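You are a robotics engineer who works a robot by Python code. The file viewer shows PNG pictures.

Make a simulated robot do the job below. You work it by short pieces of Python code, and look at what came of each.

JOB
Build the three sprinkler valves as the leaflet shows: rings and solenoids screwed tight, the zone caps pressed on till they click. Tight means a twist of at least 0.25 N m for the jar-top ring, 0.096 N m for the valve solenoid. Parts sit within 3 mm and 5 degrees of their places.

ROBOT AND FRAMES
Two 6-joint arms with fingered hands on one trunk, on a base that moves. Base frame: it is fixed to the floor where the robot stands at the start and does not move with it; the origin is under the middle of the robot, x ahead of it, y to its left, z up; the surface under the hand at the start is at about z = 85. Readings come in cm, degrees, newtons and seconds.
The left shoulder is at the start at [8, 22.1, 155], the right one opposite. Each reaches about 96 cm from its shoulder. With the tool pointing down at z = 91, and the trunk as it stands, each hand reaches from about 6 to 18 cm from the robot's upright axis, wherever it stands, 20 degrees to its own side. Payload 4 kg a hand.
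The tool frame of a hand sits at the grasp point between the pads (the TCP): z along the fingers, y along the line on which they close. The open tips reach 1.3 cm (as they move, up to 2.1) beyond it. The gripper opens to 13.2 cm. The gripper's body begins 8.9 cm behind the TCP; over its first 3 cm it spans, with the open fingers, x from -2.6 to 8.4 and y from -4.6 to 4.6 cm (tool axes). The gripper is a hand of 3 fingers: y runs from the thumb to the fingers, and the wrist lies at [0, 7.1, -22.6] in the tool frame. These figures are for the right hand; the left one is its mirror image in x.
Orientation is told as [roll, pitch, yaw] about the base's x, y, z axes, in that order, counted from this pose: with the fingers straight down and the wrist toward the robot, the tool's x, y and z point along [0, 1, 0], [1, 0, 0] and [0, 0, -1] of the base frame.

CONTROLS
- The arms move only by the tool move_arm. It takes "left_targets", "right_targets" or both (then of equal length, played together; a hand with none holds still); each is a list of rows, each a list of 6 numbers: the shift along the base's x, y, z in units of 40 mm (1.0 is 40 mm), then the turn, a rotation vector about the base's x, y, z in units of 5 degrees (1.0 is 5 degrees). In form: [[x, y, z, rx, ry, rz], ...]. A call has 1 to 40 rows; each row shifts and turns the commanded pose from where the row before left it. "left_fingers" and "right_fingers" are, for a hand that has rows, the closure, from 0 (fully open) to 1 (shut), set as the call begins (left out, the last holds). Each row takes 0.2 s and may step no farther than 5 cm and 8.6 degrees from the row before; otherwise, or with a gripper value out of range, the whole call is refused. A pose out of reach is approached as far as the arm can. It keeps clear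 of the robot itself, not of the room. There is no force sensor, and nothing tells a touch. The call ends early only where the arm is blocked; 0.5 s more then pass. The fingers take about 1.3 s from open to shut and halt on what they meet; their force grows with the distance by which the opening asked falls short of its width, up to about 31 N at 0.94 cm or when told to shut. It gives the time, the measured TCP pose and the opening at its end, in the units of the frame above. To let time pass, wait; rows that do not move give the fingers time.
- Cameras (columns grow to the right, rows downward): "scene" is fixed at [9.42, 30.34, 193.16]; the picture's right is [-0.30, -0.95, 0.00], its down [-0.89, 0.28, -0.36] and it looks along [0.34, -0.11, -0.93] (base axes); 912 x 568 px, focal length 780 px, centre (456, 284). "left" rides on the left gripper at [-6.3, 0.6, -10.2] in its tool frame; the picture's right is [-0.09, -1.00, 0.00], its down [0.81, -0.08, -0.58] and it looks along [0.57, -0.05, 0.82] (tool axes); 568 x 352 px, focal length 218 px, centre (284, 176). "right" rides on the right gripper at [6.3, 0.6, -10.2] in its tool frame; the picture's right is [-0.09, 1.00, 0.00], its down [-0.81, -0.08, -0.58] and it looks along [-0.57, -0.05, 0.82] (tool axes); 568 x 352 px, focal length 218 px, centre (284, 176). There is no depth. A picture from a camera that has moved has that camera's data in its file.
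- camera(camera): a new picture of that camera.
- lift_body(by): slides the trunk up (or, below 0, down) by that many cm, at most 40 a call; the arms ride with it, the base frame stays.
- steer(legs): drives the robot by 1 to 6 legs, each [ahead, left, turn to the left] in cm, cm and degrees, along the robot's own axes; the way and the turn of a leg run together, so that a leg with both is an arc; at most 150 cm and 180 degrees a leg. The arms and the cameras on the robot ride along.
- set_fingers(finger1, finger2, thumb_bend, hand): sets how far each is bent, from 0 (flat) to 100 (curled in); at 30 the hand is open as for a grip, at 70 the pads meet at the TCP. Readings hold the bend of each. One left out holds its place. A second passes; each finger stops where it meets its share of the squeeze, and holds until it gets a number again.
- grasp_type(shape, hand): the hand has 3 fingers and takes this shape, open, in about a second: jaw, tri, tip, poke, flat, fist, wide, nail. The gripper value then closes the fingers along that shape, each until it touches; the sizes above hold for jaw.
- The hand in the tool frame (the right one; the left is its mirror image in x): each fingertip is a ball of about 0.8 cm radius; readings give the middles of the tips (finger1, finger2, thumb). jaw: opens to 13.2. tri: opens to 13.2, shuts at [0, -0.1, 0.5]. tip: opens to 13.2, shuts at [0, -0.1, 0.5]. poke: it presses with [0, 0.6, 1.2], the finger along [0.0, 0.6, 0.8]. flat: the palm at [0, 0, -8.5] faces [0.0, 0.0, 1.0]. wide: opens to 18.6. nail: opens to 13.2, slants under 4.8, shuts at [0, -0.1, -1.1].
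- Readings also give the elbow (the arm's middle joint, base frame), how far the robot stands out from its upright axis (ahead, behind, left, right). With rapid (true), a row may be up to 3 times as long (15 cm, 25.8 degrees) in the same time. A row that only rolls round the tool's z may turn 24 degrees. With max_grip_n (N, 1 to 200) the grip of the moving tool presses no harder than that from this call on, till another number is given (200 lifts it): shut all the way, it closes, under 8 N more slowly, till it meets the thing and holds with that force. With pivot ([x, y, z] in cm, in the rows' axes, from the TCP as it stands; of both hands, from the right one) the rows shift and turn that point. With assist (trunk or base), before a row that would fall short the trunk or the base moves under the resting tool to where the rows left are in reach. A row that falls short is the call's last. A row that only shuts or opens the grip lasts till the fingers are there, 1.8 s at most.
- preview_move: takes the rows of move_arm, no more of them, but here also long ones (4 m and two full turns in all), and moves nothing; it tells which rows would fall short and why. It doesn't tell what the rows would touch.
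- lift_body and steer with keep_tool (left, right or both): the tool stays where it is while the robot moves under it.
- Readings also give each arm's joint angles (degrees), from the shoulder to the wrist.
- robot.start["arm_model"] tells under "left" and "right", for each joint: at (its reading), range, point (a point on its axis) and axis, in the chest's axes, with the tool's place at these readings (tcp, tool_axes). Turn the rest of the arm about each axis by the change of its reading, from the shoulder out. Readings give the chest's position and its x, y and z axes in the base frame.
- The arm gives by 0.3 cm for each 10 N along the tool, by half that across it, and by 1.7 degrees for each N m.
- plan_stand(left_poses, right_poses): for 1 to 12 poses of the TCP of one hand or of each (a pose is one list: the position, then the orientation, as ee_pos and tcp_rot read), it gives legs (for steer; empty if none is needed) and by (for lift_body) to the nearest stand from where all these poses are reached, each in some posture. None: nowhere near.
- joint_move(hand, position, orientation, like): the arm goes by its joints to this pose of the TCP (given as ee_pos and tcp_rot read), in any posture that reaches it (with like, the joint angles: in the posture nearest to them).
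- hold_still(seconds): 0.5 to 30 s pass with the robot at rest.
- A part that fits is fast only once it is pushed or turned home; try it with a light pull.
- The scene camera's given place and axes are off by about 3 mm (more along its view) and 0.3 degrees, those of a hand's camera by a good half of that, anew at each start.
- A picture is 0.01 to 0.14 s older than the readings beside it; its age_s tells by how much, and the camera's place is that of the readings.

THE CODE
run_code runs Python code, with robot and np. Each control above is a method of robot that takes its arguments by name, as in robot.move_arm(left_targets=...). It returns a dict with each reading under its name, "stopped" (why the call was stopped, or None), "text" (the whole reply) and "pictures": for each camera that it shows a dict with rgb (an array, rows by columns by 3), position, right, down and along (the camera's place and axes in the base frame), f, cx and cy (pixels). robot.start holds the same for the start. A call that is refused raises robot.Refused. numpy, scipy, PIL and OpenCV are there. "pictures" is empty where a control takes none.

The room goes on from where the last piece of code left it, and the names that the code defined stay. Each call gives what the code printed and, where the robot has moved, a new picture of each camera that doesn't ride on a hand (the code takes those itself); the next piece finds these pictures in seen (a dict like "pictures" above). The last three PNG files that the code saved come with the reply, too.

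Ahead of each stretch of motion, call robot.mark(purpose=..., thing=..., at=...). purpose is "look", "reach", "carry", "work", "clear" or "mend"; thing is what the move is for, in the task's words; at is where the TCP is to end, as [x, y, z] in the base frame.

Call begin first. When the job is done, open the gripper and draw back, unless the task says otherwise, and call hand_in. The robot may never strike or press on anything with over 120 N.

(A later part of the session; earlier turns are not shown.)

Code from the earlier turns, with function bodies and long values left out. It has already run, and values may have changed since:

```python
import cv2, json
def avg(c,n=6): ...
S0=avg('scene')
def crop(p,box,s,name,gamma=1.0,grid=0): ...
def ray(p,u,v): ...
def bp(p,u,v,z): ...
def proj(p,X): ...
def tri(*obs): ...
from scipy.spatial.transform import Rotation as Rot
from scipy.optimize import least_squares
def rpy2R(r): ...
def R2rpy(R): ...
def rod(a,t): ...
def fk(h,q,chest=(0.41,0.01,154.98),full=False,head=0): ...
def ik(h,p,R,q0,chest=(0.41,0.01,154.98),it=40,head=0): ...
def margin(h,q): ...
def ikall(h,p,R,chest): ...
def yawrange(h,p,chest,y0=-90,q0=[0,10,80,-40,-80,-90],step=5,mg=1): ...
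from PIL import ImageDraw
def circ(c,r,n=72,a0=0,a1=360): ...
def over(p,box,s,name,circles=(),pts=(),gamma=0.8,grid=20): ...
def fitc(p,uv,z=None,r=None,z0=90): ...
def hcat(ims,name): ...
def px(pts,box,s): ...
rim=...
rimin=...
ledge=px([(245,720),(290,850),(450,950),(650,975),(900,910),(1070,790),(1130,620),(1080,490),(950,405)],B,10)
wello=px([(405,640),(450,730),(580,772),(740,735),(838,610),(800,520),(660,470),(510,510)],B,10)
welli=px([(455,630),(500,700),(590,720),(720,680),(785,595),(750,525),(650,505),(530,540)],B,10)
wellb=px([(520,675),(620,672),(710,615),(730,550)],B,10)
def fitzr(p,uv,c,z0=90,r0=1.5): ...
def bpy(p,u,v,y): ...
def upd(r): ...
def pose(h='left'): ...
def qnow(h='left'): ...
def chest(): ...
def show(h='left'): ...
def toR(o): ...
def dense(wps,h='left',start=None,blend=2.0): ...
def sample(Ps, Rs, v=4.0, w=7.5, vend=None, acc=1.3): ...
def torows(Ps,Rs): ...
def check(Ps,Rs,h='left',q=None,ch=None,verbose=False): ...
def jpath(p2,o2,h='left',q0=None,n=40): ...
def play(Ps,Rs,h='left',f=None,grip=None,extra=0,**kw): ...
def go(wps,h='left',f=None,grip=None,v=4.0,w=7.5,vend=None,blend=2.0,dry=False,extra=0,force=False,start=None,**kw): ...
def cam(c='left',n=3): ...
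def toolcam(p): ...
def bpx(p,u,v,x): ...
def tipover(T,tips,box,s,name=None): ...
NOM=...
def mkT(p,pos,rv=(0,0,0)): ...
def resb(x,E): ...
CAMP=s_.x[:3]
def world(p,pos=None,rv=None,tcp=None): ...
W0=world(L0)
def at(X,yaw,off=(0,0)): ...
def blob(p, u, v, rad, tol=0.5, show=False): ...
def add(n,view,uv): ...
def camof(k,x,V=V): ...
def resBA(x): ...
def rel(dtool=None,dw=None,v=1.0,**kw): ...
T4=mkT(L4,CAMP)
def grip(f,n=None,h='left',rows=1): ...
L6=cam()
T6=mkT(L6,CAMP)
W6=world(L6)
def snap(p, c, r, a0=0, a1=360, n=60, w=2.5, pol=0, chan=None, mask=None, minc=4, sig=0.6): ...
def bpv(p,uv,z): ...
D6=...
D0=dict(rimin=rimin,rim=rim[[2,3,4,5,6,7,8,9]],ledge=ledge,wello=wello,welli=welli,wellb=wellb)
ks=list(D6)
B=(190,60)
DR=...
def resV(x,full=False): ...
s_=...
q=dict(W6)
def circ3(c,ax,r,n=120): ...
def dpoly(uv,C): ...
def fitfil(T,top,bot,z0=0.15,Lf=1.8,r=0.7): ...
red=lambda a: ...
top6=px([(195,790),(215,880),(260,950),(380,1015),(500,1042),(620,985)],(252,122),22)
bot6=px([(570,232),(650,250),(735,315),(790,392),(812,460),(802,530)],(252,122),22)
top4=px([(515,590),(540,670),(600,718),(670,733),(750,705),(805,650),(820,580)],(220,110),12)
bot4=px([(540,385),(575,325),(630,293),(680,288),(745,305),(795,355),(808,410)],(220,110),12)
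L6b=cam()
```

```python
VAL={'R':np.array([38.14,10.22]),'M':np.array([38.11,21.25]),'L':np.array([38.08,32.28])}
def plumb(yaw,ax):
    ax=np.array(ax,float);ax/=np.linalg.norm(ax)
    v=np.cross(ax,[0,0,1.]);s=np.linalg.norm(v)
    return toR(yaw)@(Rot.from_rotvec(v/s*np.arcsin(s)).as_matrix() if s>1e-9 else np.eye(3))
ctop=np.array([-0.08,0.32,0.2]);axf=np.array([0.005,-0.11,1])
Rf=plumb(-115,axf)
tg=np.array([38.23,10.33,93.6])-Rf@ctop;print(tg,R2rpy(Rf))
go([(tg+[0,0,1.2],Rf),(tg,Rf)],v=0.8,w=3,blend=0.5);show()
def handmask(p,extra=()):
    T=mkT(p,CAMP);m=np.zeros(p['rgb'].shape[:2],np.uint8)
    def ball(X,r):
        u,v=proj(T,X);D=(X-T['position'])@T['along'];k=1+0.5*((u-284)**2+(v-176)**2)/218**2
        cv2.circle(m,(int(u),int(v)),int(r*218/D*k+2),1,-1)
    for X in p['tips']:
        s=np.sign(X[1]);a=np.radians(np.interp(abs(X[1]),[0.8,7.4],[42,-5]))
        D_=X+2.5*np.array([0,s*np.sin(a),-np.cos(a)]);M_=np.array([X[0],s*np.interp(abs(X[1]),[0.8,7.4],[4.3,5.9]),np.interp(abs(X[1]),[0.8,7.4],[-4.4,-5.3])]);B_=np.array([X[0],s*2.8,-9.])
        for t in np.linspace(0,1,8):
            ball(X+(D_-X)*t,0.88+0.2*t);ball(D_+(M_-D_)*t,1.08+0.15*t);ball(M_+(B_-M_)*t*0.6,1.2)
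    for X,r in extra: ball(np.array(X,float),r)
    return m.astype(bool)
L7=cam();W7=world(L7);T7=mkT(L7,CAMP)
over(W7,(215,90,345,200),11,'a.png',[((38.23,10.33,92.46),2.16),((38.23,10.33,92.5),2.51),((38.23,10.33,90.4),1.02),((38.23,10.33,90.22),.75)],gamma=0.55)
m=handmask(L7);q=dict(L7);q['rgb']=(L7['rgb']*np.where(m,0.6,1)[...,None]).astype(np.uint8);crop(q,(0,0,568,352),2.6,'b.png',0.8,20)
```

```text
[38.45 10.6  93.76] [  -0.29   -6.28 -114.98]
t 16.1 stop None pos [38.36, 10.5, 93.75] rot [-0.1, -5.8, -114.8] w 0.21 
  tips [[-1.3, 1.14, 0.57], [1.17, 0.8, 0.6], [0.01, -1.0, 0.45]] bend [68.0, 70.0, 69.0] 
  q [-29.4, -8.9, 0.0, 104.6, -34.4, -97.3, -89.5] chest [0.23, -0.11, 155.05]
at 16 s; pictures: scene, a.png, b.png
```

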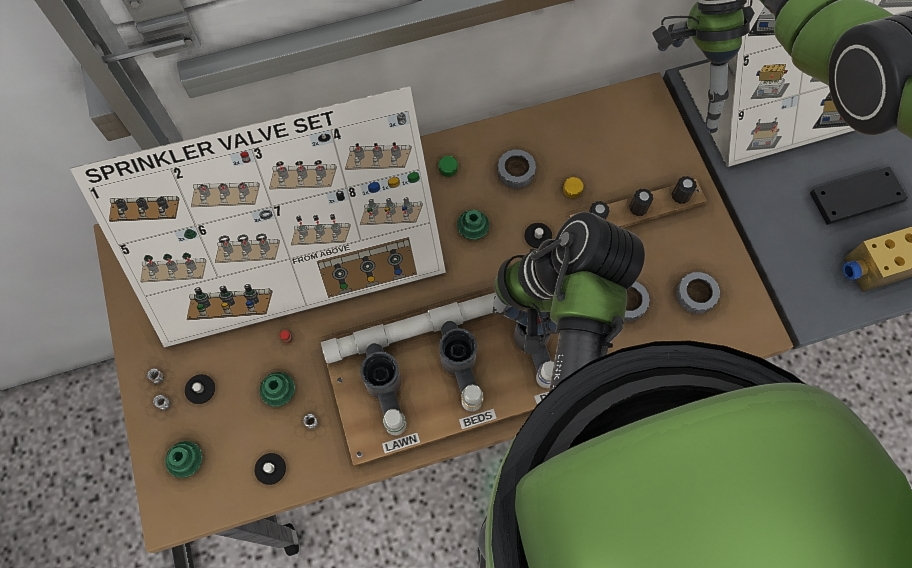

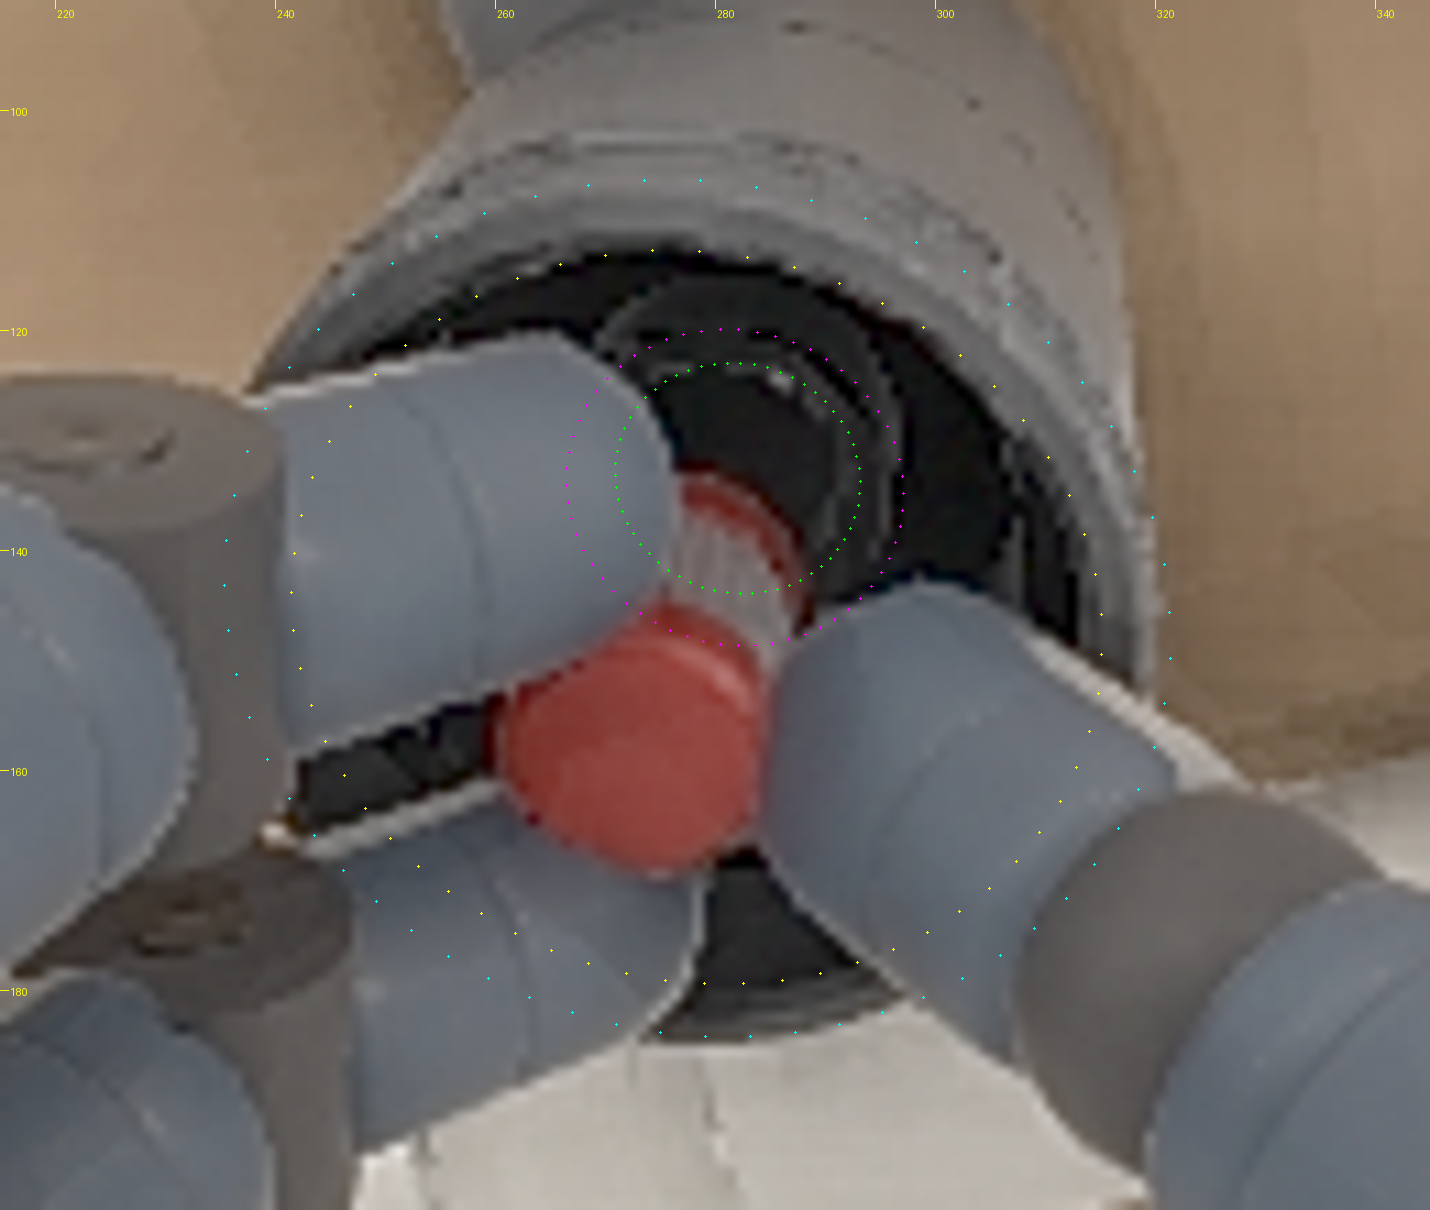

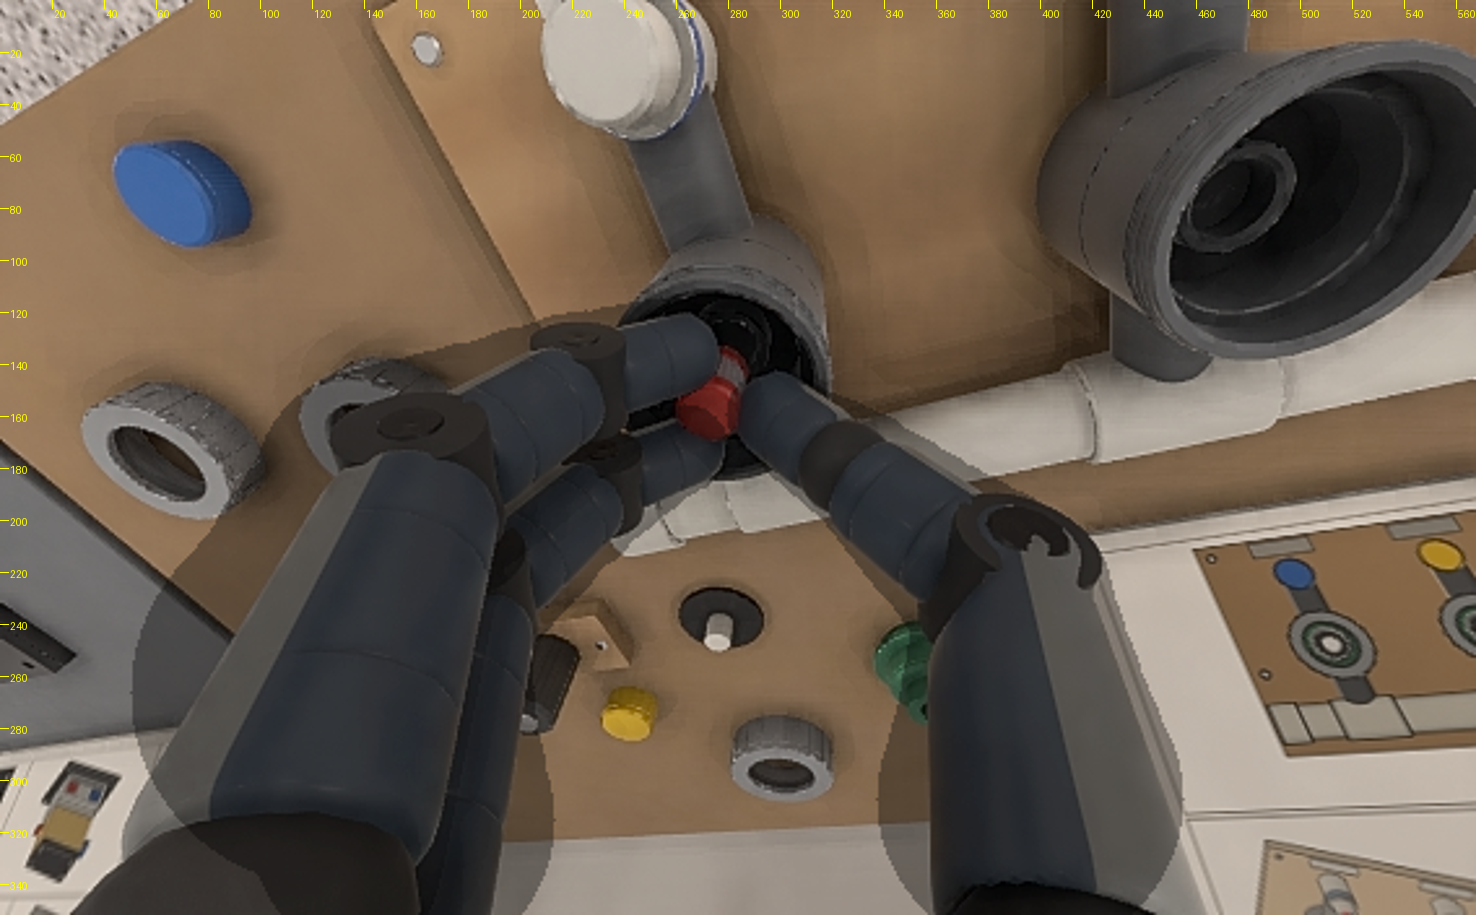

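```python
def shifted(W,d,rv=(0,0,0)):
    q=dict(W);Rr=Rot.from_rotvec(rv).as_matrix();q['position']=W['position']+d
    for k in NOM:q[k]=Rr@W[k]
    return q
# edge models: (z, r, arc start, arc end (deg from the direction pointing away from the camera), polarity)
EV=[(92.46,2.16,0,360,1),(92.5,2.51,-75,75,0)]
EW=[(90.4,1.02,-100,100,-1)]
def fitpose(p,items,mask=None,d0=(0,0,0),sig=(0.15,0.15,0.1),ws=(4,2.5,1.8),verbose=True):
    # items: [(centre xy, edge list)]; returns the true-minus-read offset of the hand
    W=world(p);x=np.r_[d0,0,0,0].astype(float)
    if mask is None:mask=handmask(p)
    for w in ws:
        q=shifted(W,x[:3],x[3:]);O=[]
        for c,Es in items:
            az=np.degrees(np.arctan2(c[1]-q['position'][1],c[0]-q['position'][0]))
            for z,r,a0,a1,pol in Es:
                if (np.r_[c,z]-q['position'])@q['along']<4:continue
                uv=snap(q,np.r_[c,z],r,az+a0,az+a1,n=max(8,int((a1-a0)/6)),w=w,pol=pol,mask=mask)
                if len(uv):O.append((c,z,r,uv))
        def res(x):
            q=shifted(W,x[:3],x[3:]);o=[x[:3]/np.array(sig),x[3:]/0.003]
            for c,z,r,uv in O:
                X=bpv(q,uv,z);o.append((np.hypot(X[:,0]-c[0],X[:,1]-c[1])-r)*218/np.linalg.norm(X-q['position'],axis=1)/0.8)
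            return np.concatenate(o)
        s=least_squares(res,x,loss='soft_l1',f_scale=0.6);x=s.x
    if verbose:print('offset',x[:3],'rot',np.degrees(x[3:]),'n',[len(o[3]) for o in O],'rms px',(np.sqrt(np.mean(s.fun[6:]**2))*0.8).round(2))
    q=shifted(W,x[:3],x[3:]);Rr=Rot.from_rotvec(x[3:]).as_matrix()
    q['R']=Rr@p['R'];q['tcp']=q['position']-q['R']@CAMP;q['O']=O
    return q
def overfit(q,box,s,name,circles=(),gamma=0.6):
    im=over(q,box,s,None,[((*c,z),r) for c,z,r,uv in q['O']]+list(circles),gamma=gamma);d=ImageDraw.Draw(im)
    for c,z,r,uv in q['O']:
        for u,v in (uv-box[:2])*s:d.ellipse([u-1.5,v-1.5,u+1.5,v+1.5],fill=(255,0,0))
    if name:im.save(name)
    return im
ex=[((-0.1,0.3,0.2),0.8),((-0.1,0.2,1.0),0.8),((-0.1,0.1,1.9),0.75)]
m7=handmask(L7,ex)
Q7=fitpose(L7,[(VAL['R'],EV+EW),(VAL['M'],EV+EW)],m7);print(Q7['tcp'])
Q7r=fitpose(L7,[(VAL['R'],EV+EW)],m7);print(Q7r['tcp'])
Q6=fitpose(L6,[(VAL['R'],EV+EW),(VAL['M'],EV+EW)],handmask(L6,ex));Q6r=fitpose(L6,[(VAL['R'],EV+EW)],handmask(L6,ex))
B=(215,90)
top7=px([(492,740),(515,800),(580,850),(660,880),(740,850)],B,11);bot7=px([(690,472),(740,485),(785,530),(806,580),(810,615)],B,11)
c7,ax7=fitfil(T7,top7,bot7,z0=0.2)
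for Q in (Q7,Q7r):print('filter top',Q['tcp']+Q['R']@c7,'bottom',Q['tcp']+Q['R']@(c7+1.8*ax7),VAL['R'])
overfit(Q7,(215,0,568,200),4.3,'a.png')
```

```text
offset [ 0.02 -0.   -0.09] rot [-0.02  0.19 -0.06] n [13, 4, 2, 52, 14, 26] rms px 0.47
[38.35 10.49 93.64]
offset [-0.05 -0.1  -0.1 ] rot [ 0.02  0.03 -0.01] n [17, 5, 2] rms px 0.44
[38.3  10.4  93.65]
offset [-0.01 -0.14  0.03] rot [0.   0.22 0.24] n [24, 1, 11, 60, 24, 33] rms px 0.4
offset [-0.01 -0.13 -0.05] rot [-0.03  0.05 -0.01] n [23, 1, 12] rms px 0.49
top [-0.03  0.32  0.2 ] bottom [-0.07  0.14  1.99] tilt [-1.24 -5.74] res [ 0.5 -0.1 -0.8  0.5  0.4  0.1  0.2 -0.3 -0.2  0.2]
filter top [38.18 10.19 93.47] bottom [38.14 10.21 91.67] [38.14 10.22]
filter top [38.14 10.11 93.48] bottom [38.1  10.13 91.68] [38.14 10.22]
at 16 s; pictures: a.png
```

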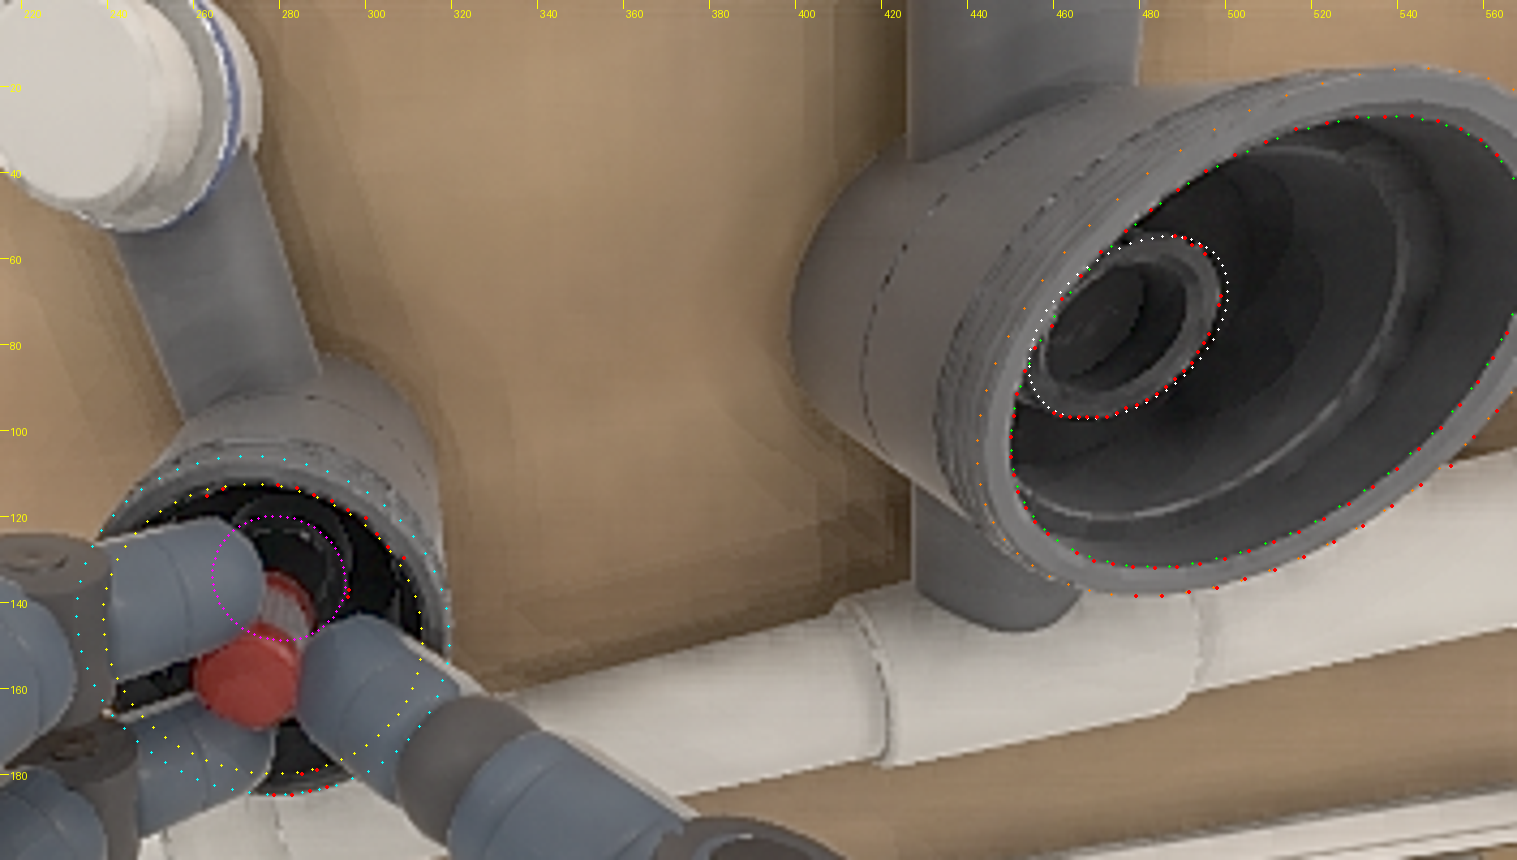

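```python
grip(0.915);show()
L8=cam();crop(L8,(215,90,345,200),11,'a.png',0.55)
```

```text
t 17.4 stop None pos [38.3, 10.44, 93.65] rot [-0.1, -5.8, -114.9] w 1.1 
  tips [[-1.13, 1.38, 0.57], [1.22, 1.39, 0.54], [0.05, -1.3, 0.4]] bend [66.0, 67.0, 67.0] 
  q [-29.5, -9.0, 0.0, 104.6, -34.4, -97.3, -89.5] chest [0.18, -0.16, 155.05]
at 17 s; pictures: scene, a.png
```

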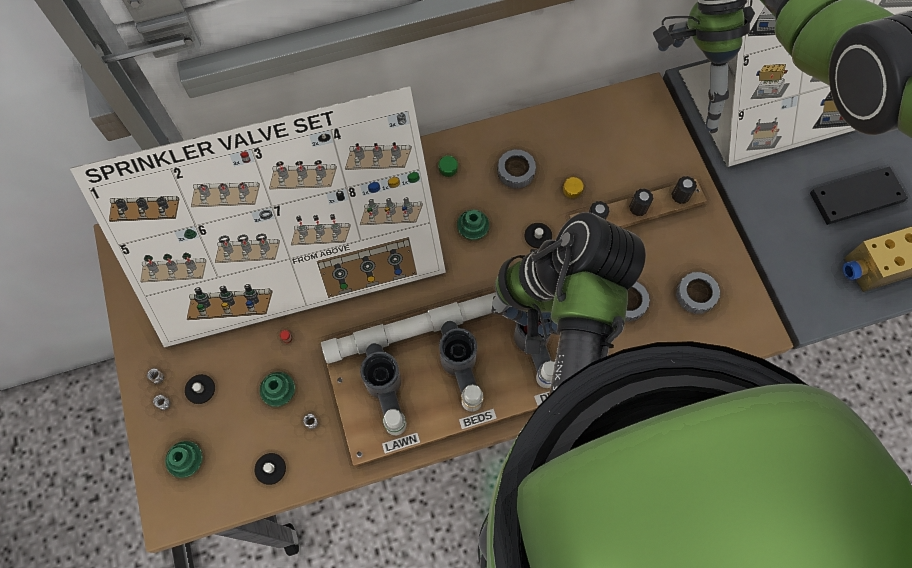

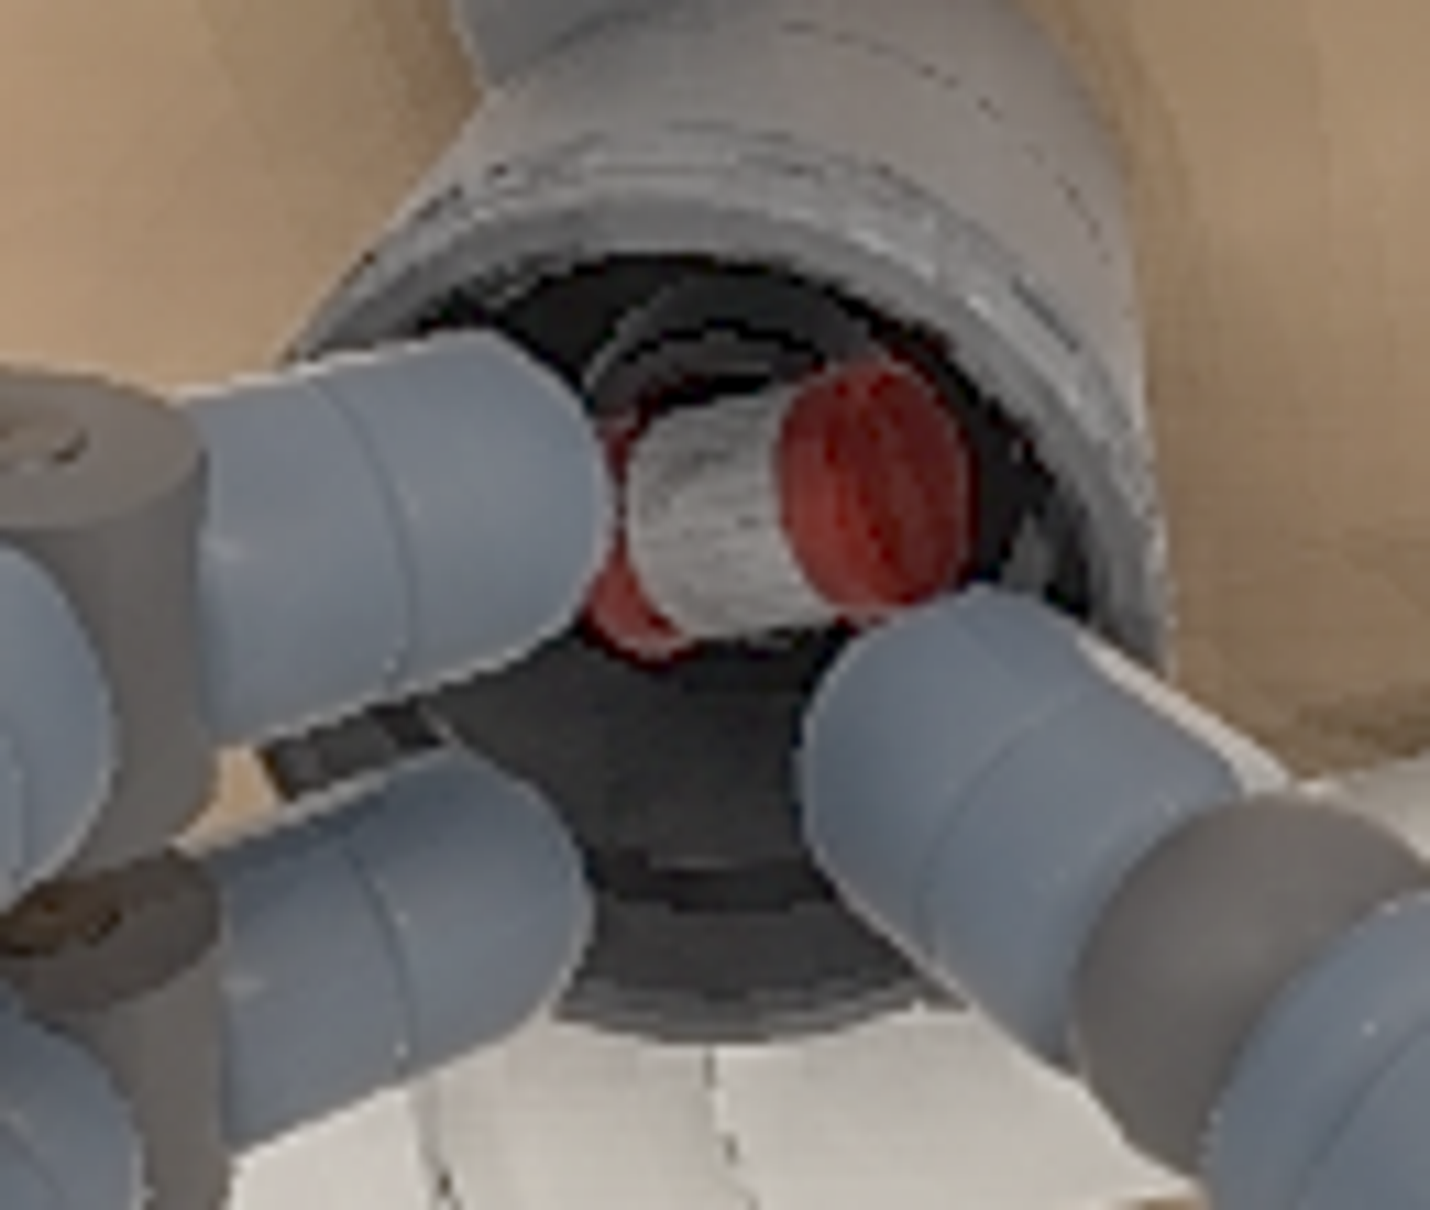

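```python
L8=cam(n=8);T8=mkT(L8,CAMP)
ex8=[((-0.1,y,2.3),0.9) for y in (-1,-0.5,0,0.5)]
Q8=fitpose(L8,[(VAL['R'],EV)],handmask(L8,ex8));print(Q8['tcp'])
Q8b=fitpose(L8,[(VAL['R'],EV),(VAL['M'],EV+EW)],handmask(L8,ex8));print(Q8b['tcp'])
crop(L8,(258,108,318,160),24,'a.png',0.6,5)
S8=cam('scene');crop(S8,(490,280,580,360),12,'b.png',0.6,10)
```

```text
offset [ 0.02 -0.07 -0.06] rot [ 0.    0.01 -0.  ] n [25, 8] rms px 0.5
[38.32 10.37 93.59]
offset [ 0.05 -0.02 -0.  ] rot [0.11 0.14 0.09] n [20, 8, 52, 14, 32] rms px 0.45
[38.33 10.45 93.63]
at 17 s; pictures: a.png, b.png
```

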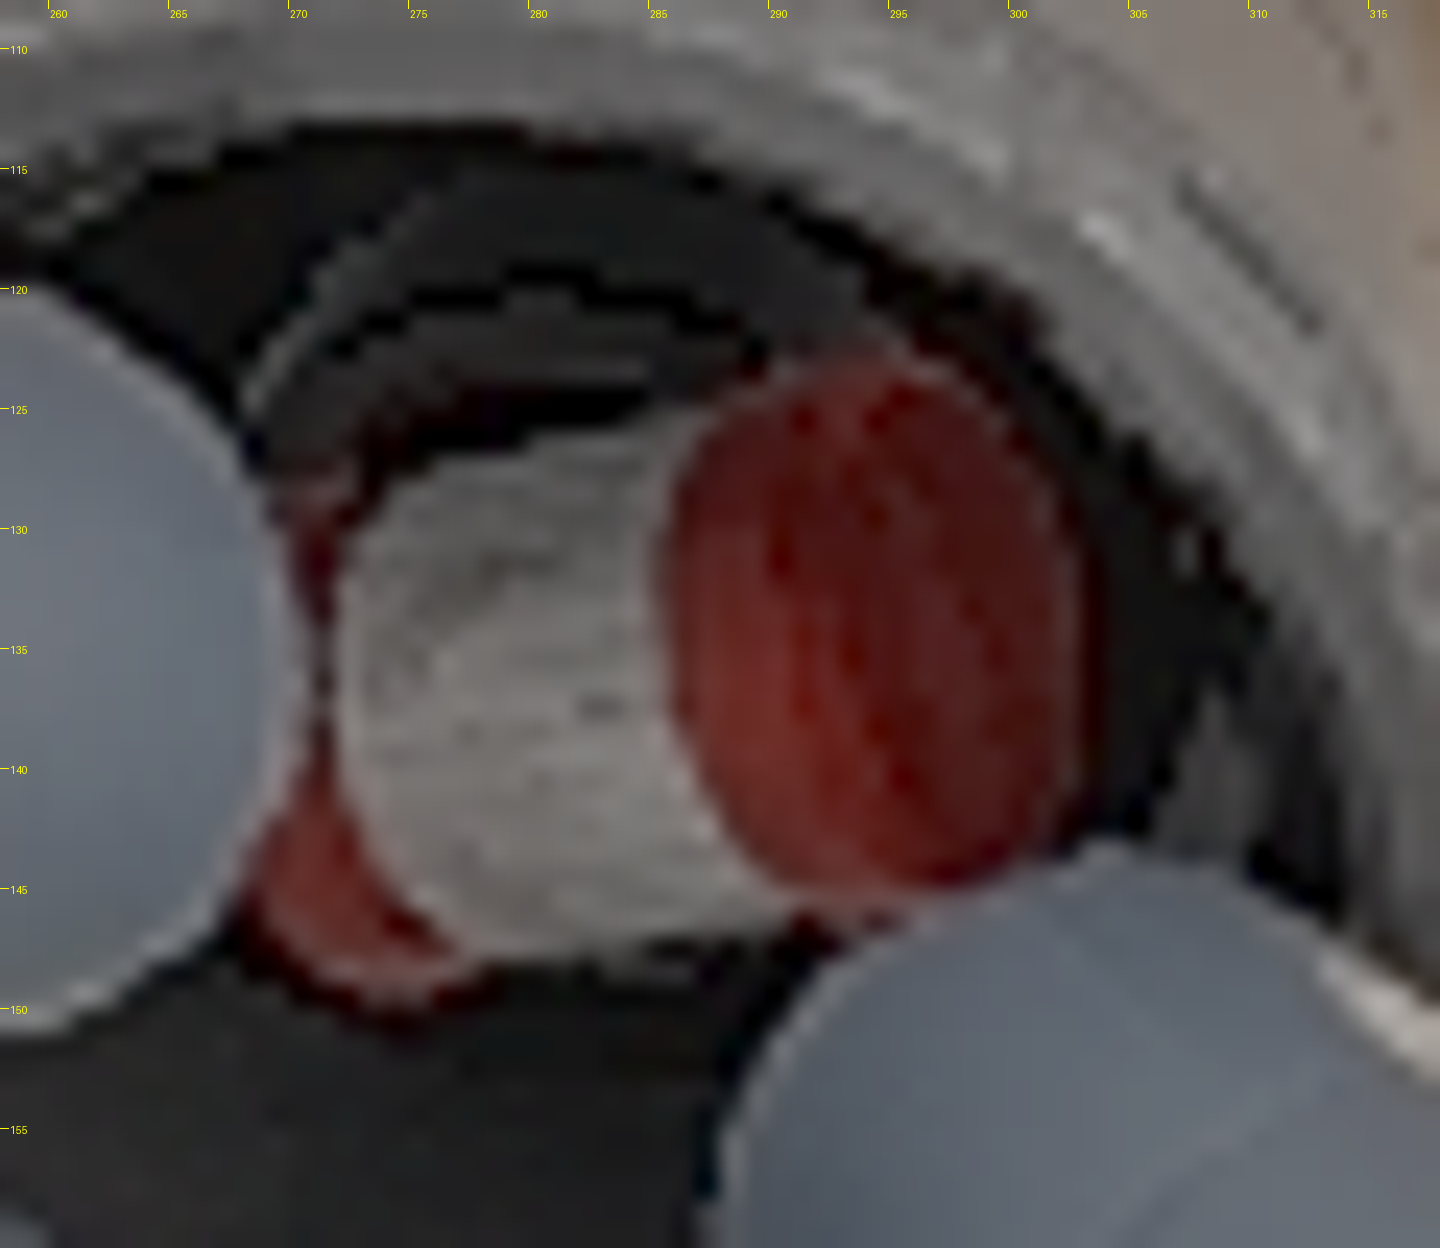

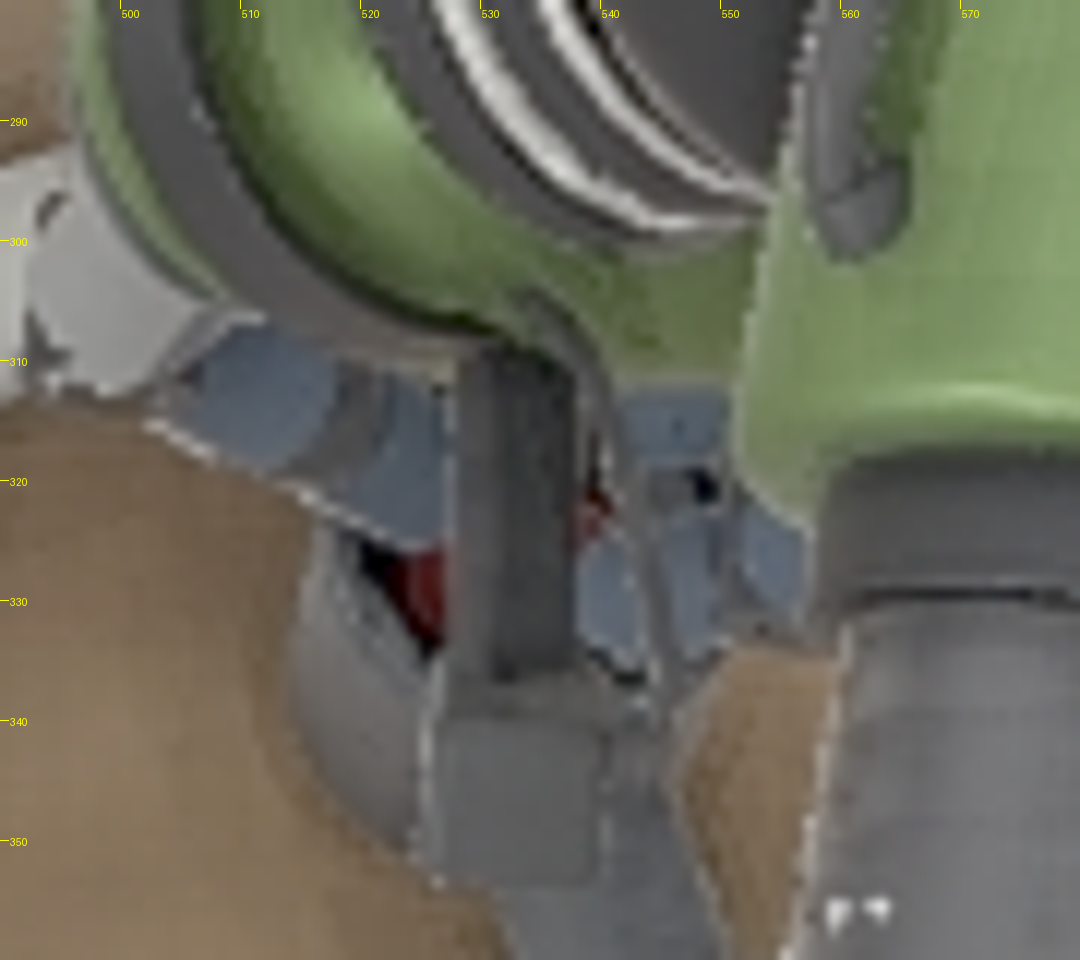

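```python
c4,ax4=np.array([0.0,0.18,0.15]),np.array([0,0,1.])
for n,uv,r in(('caplow',px([(560,475),(610,438),(670,427),(730,440),(780,480)],(220,110),12),0.7),('meshlow',px([(560,375),(600,342),(670,328),(740,345),(785,385)],(220,110),12),0.66)):
    s=least_squares(lambda x:dpoly(uv,proj(T4,circ3(c4+x[0]*ax4,ax4,x[1]))),[0.5 if n=='caplow' else 1.4,r]);print(n,s.x,s.fun.round(1))
B=(258,108)
top8=px([(900,345),(970,380),(1040,460),(1090,580),(1095,720),(1070,820)],B,24)
cap8=px([(730,400),(675,470),(655,570),(665,690),(705,810),(770,895)],B,24)
mesh8=px([(400,475),(355,540),(335,660),(350,780),(400,890),(460,945)],B,24)
bot8=px([(245,900),(290,970),(390,1020)],B,24)
def fitlying(Q,x0,top,cap,mesh,bot,sc=0.35,sm=1.45):
    def mk(x):
        ax=np.array([np.sin(x[3])*np.cos(x[4]),np.sin(x[3])*np.sin(x[4]),np.cos(x[3])]);return x[:3],ax   # ax points to the top
    def res(x):
        c,ax=mk(x);o=[]
        for uv,s,r in((top,0,0.7),(cap,sc,0.7),(mesh,sm,0.65),(bot,1.8,0.7)):
            if len(uv):o.append(dpoly(uv,proj(Q,circ3(c+(0.9-s)*ax,ax,r))))
        return np.concatenate(o)
    s=least_squares(res,x0);c,ax=mk(s.x)
    print('centre',c,'tilt',np.degrees(s.x[3]).round(1),'az',np.degrees(s.x[4]).round(1),'top',c+0.9*ax,'bot',c-0.9*ax,'res',s.fun.round(1))
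    return c,ax
cc,aa=fitlying(Q8,[38.1,10.3,91.1,1.1,1.3],top8,cap8,mesh8,bot8)
print(cc[:2]-VAL['R'])
def drawfil(Q,c,ax,box,s,name,gamma=0.6):
    im=over(Q,box,s,None,[((*VAL['R'],90.4),1.02),((*VAL['R'],90.22),.75)],gamma=gamma,grid=10);d=ImageDraw.Draw(im)
    for t,r in((0.9,0.7),(0.55,0.7),(-0.55,0.65),(-0.9,0.7)):
        for u,v in (proj(Q,circ3(c+t*ax,ax,r,50))-box[:2])*s:d.ellipse([u-1.5,v-1.5,u+1.5,v+1.5],fill=(0,255,0))
    im.save(name)
drawfil(Q8,cc,aa,(258,108,318,160),24,'a.png')
```

```text
caplow [0.49 0.62] [-0.1 -0.  -0.   0.1  0.1]
meshlow [1.38 0.69] [ 0.2  0.3 -0.  -0.1 -0.3]
centre [37.99 10.62 91.25] tilt 67.4 az 95.4 top [37.91 11.45 91.6 ] bot [38.07  9.79 90.9 ] res [ 0.  -0.2  0.   0.3 -0.  -0.3 -0.3  0.1  0.2  0.1  0.1 -0.   0.6 -0.  -0.5 -0.5 -0.5 -0.6  0.5  0.7  0.5]
[-0.15  0.4 ]
at 17 s; pictures: a.png
```

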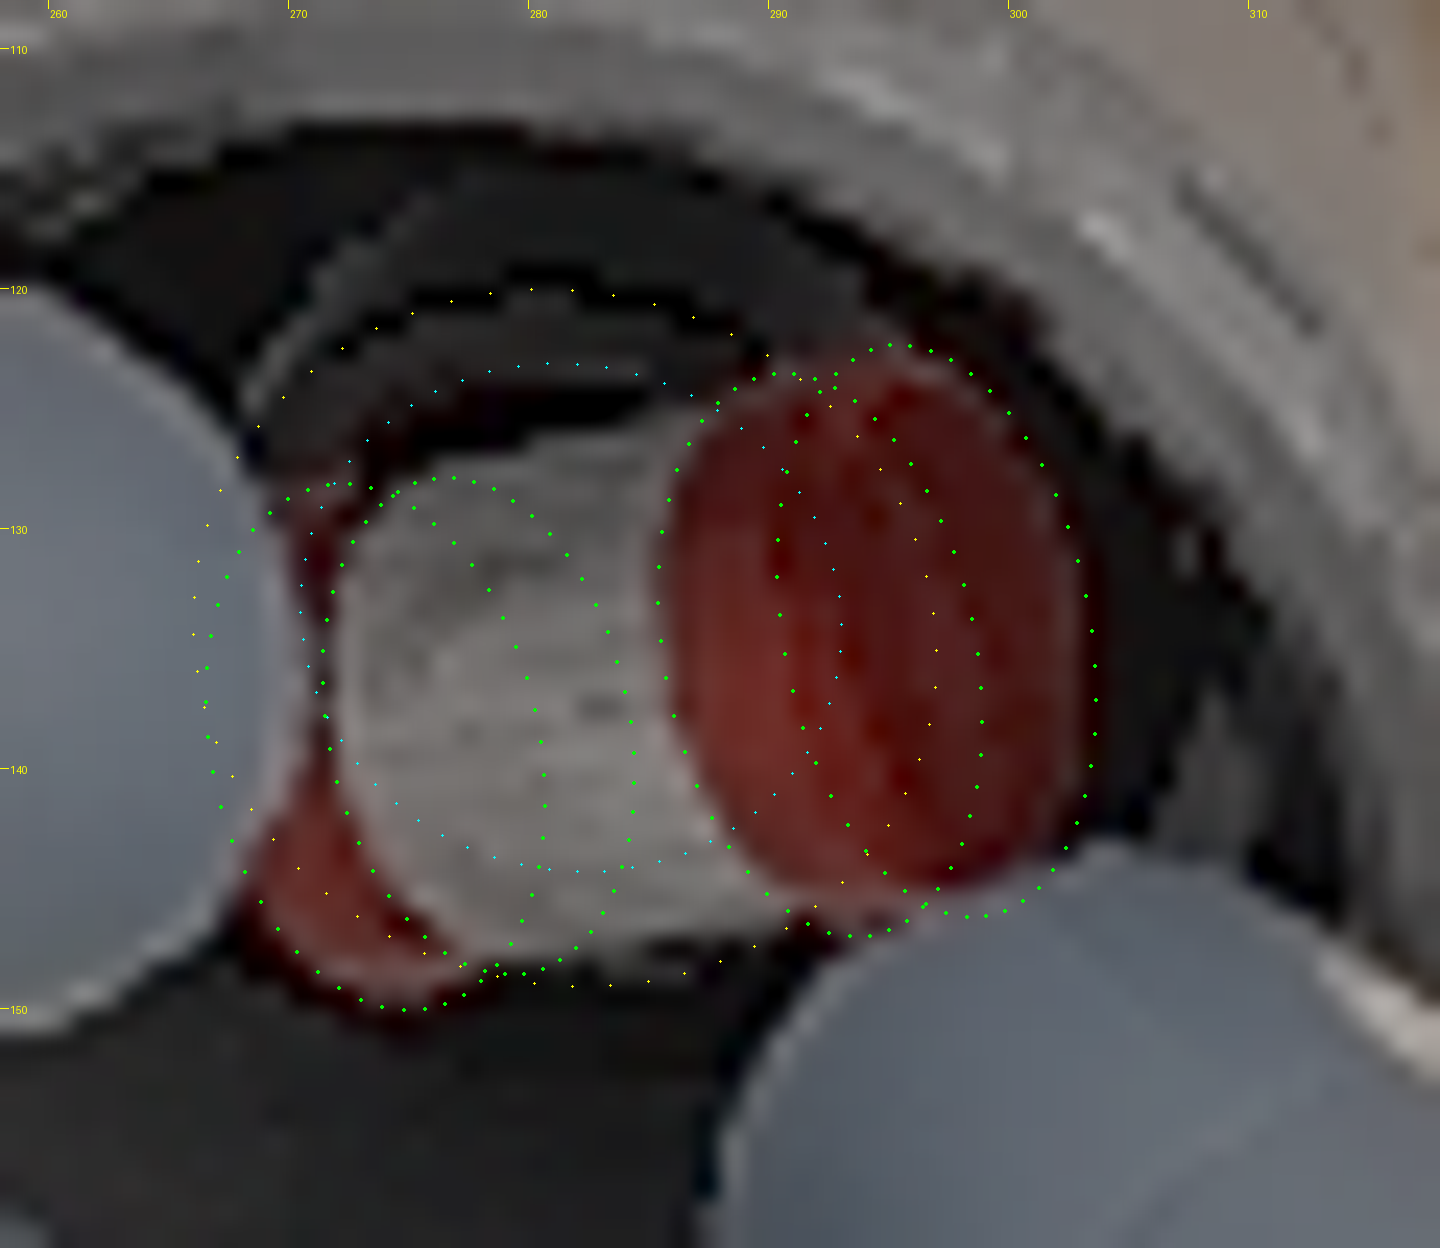

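```python
# slide the fitted filter along the line of sight until it rests on the well's rim
d=cc-Q8['position'];d/=np.linalg.norm(d);c_rest=cc+d*(90.95-cc[2])/d[2];print(c_rest,c_rest[:2]-VAL['R'])
azf=np.radians(92);sdir=np.array([np.cos(azf),np.sin(azf),0]);VR=np.r_[VAL['R'],0]
TH=np.array([0,-7.43,0.4]);Rt=toR(-112)
def thumb_at(s,z,lat=0,R=None,tip=None):
    R=Rt if R is None else R;tip=TH if tip is None else tip
    return VR+sdir*s+np.cross([0,0,1],sdir)*lat+[0,0,z]-R@tip
tg=thumb_at(1.35,94.0)
robot.mark(purpose='mend',thing='filter screen lying tilted in the right valve',at=list(map(float,thumb_at(0.2,92.2))))
p,R=pose()
go([(p+[0,0,2.3],R)],v=1.5)
go([(tg+[0,0,1.3],Rt),(tg,Rt)],f=0,v=1.2,blend=1.0);show()
L9=cam(n=6);crop(L9,(300,80,480,240),8,'a.png',0.6)
```

```text
[38.11 10.55 90.95] [-0.03  0.33]
t 20.5 stop None pos [35.08, 4.72, 94.35] rot [-0.4, -0.5, -112.1] w 13.08 
  tips [[-1.16, 7.38, 0.53], [1.25, 7.35, 0.46], [0.06, -7.4, 0.36]] bend [30.0, 30.0, 31.0] 
  q [-44.4, -6.3, 0.0, 102.4, -38.4, -109.0, -76.4] chest [0.23, -0.12, 155.05]
at 20 s; pictures: scene, a.png
```

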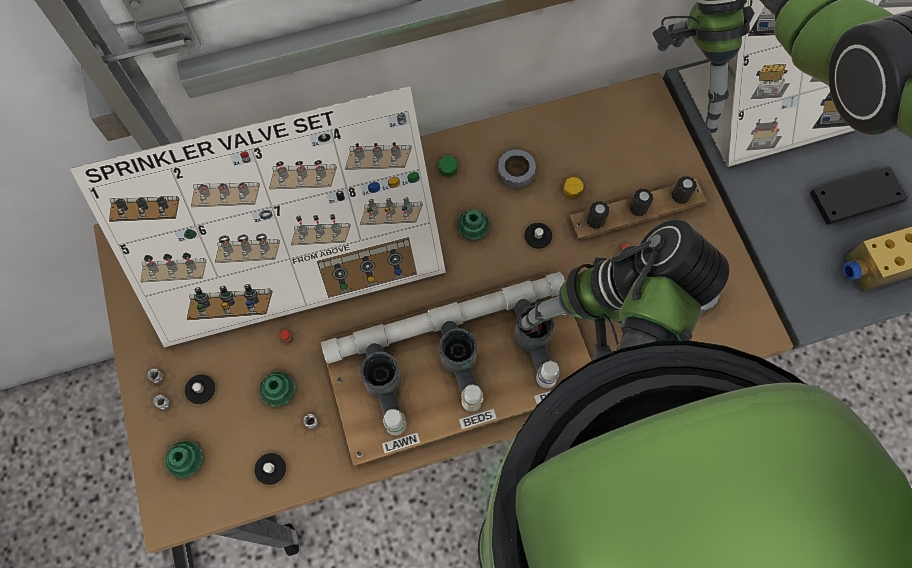

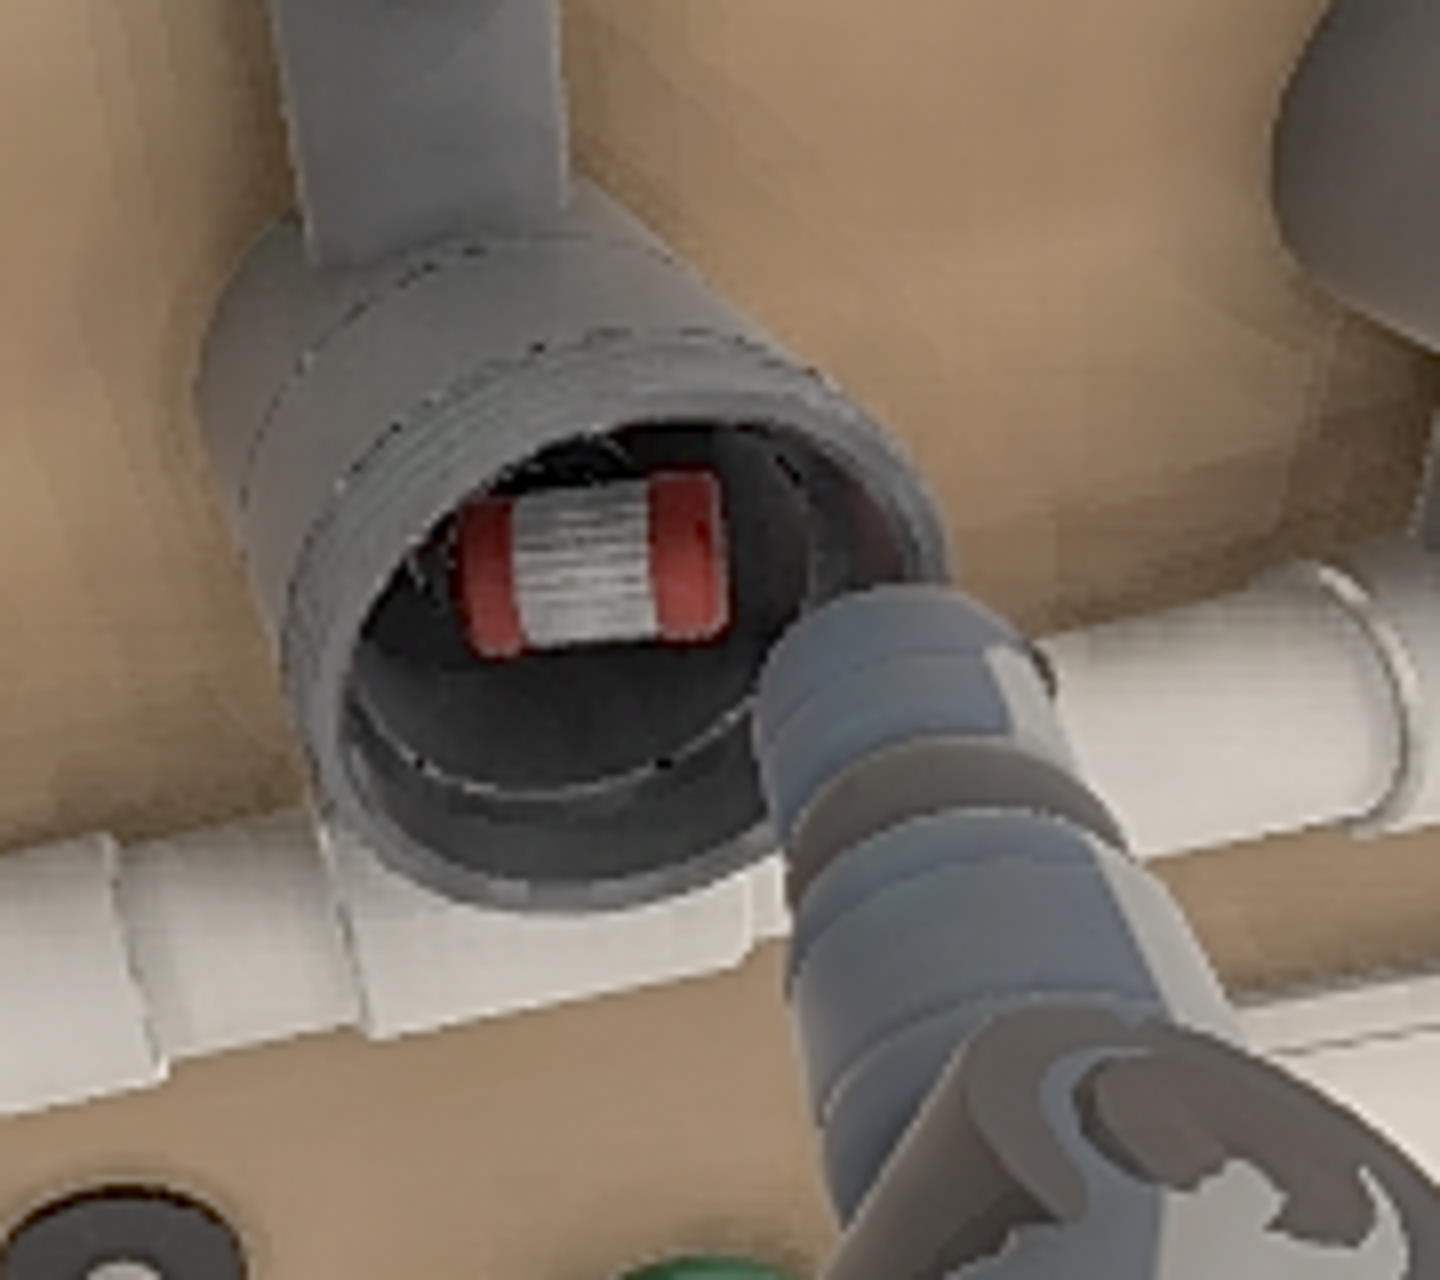

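```python
Q9=fitpose(L9,[(VAL['R'],EV)],handmask(L9));print(Q9['tcp'])
B=(300,80)
for n,X,uv in(('centre',cc,(594,565)),('top',cc+0.9*aa,(724,553)),('bot',cc-0.9*aa,(468,578))):
    print(n,tri((Q8,*proj(Q8,X)),(Q9,*px([uv],B,8)[0])))
t_=tri((Q8,*proj(Q8,cc+0.9*aa)),(Q9,*px([(724,553)],B,8)[0]))[0];b_=tri((Q8,*proj(Q8,cc-0.9*aa)),(Q9,*px([(468,578)],B,8)[0]))[0]
a9=(t_-b_);print(np.linalg.norm(a9));a9/=np.linalg.norm(a9);c9=(t_+b_)/2
print(c9-VR,np.degrees(np.arccos(a9[2])),np.degrees(np.arctan2(a9[1],a9[0])))
drawfil(Q9,c9,a9,(330,110,440,200),13,'a.png')
tipover(mkT(L9,CAMP),[np.array([0,-7.43,0.4])],(380,135,450,200),12,'b.png')
print('thumb',Q9['tcp']+Q9['R']@TH-VR)
```

```text
offset [ 0.06 -0.11 -0.01] rot [-0.01  0.   -0.02] n [43, 15] rms px 0.39
[35.14  4.61 94.34]
centre (array([38.12, 10.53, 90.89]), [0.01, 0.01])
top (array([37.97, 11.42, 91.43]), [0.01, 0.01])
bot (array([38.31,  9.6 , 90.28]), [0.0, 0.0])
2.1795641766188067
[ 0.    0.29 90.86] 58.154643761352055 100.58163552094389
thumb [-0.21  1.27 93.88]
at 20 s; pictures: a.png, b.png
```

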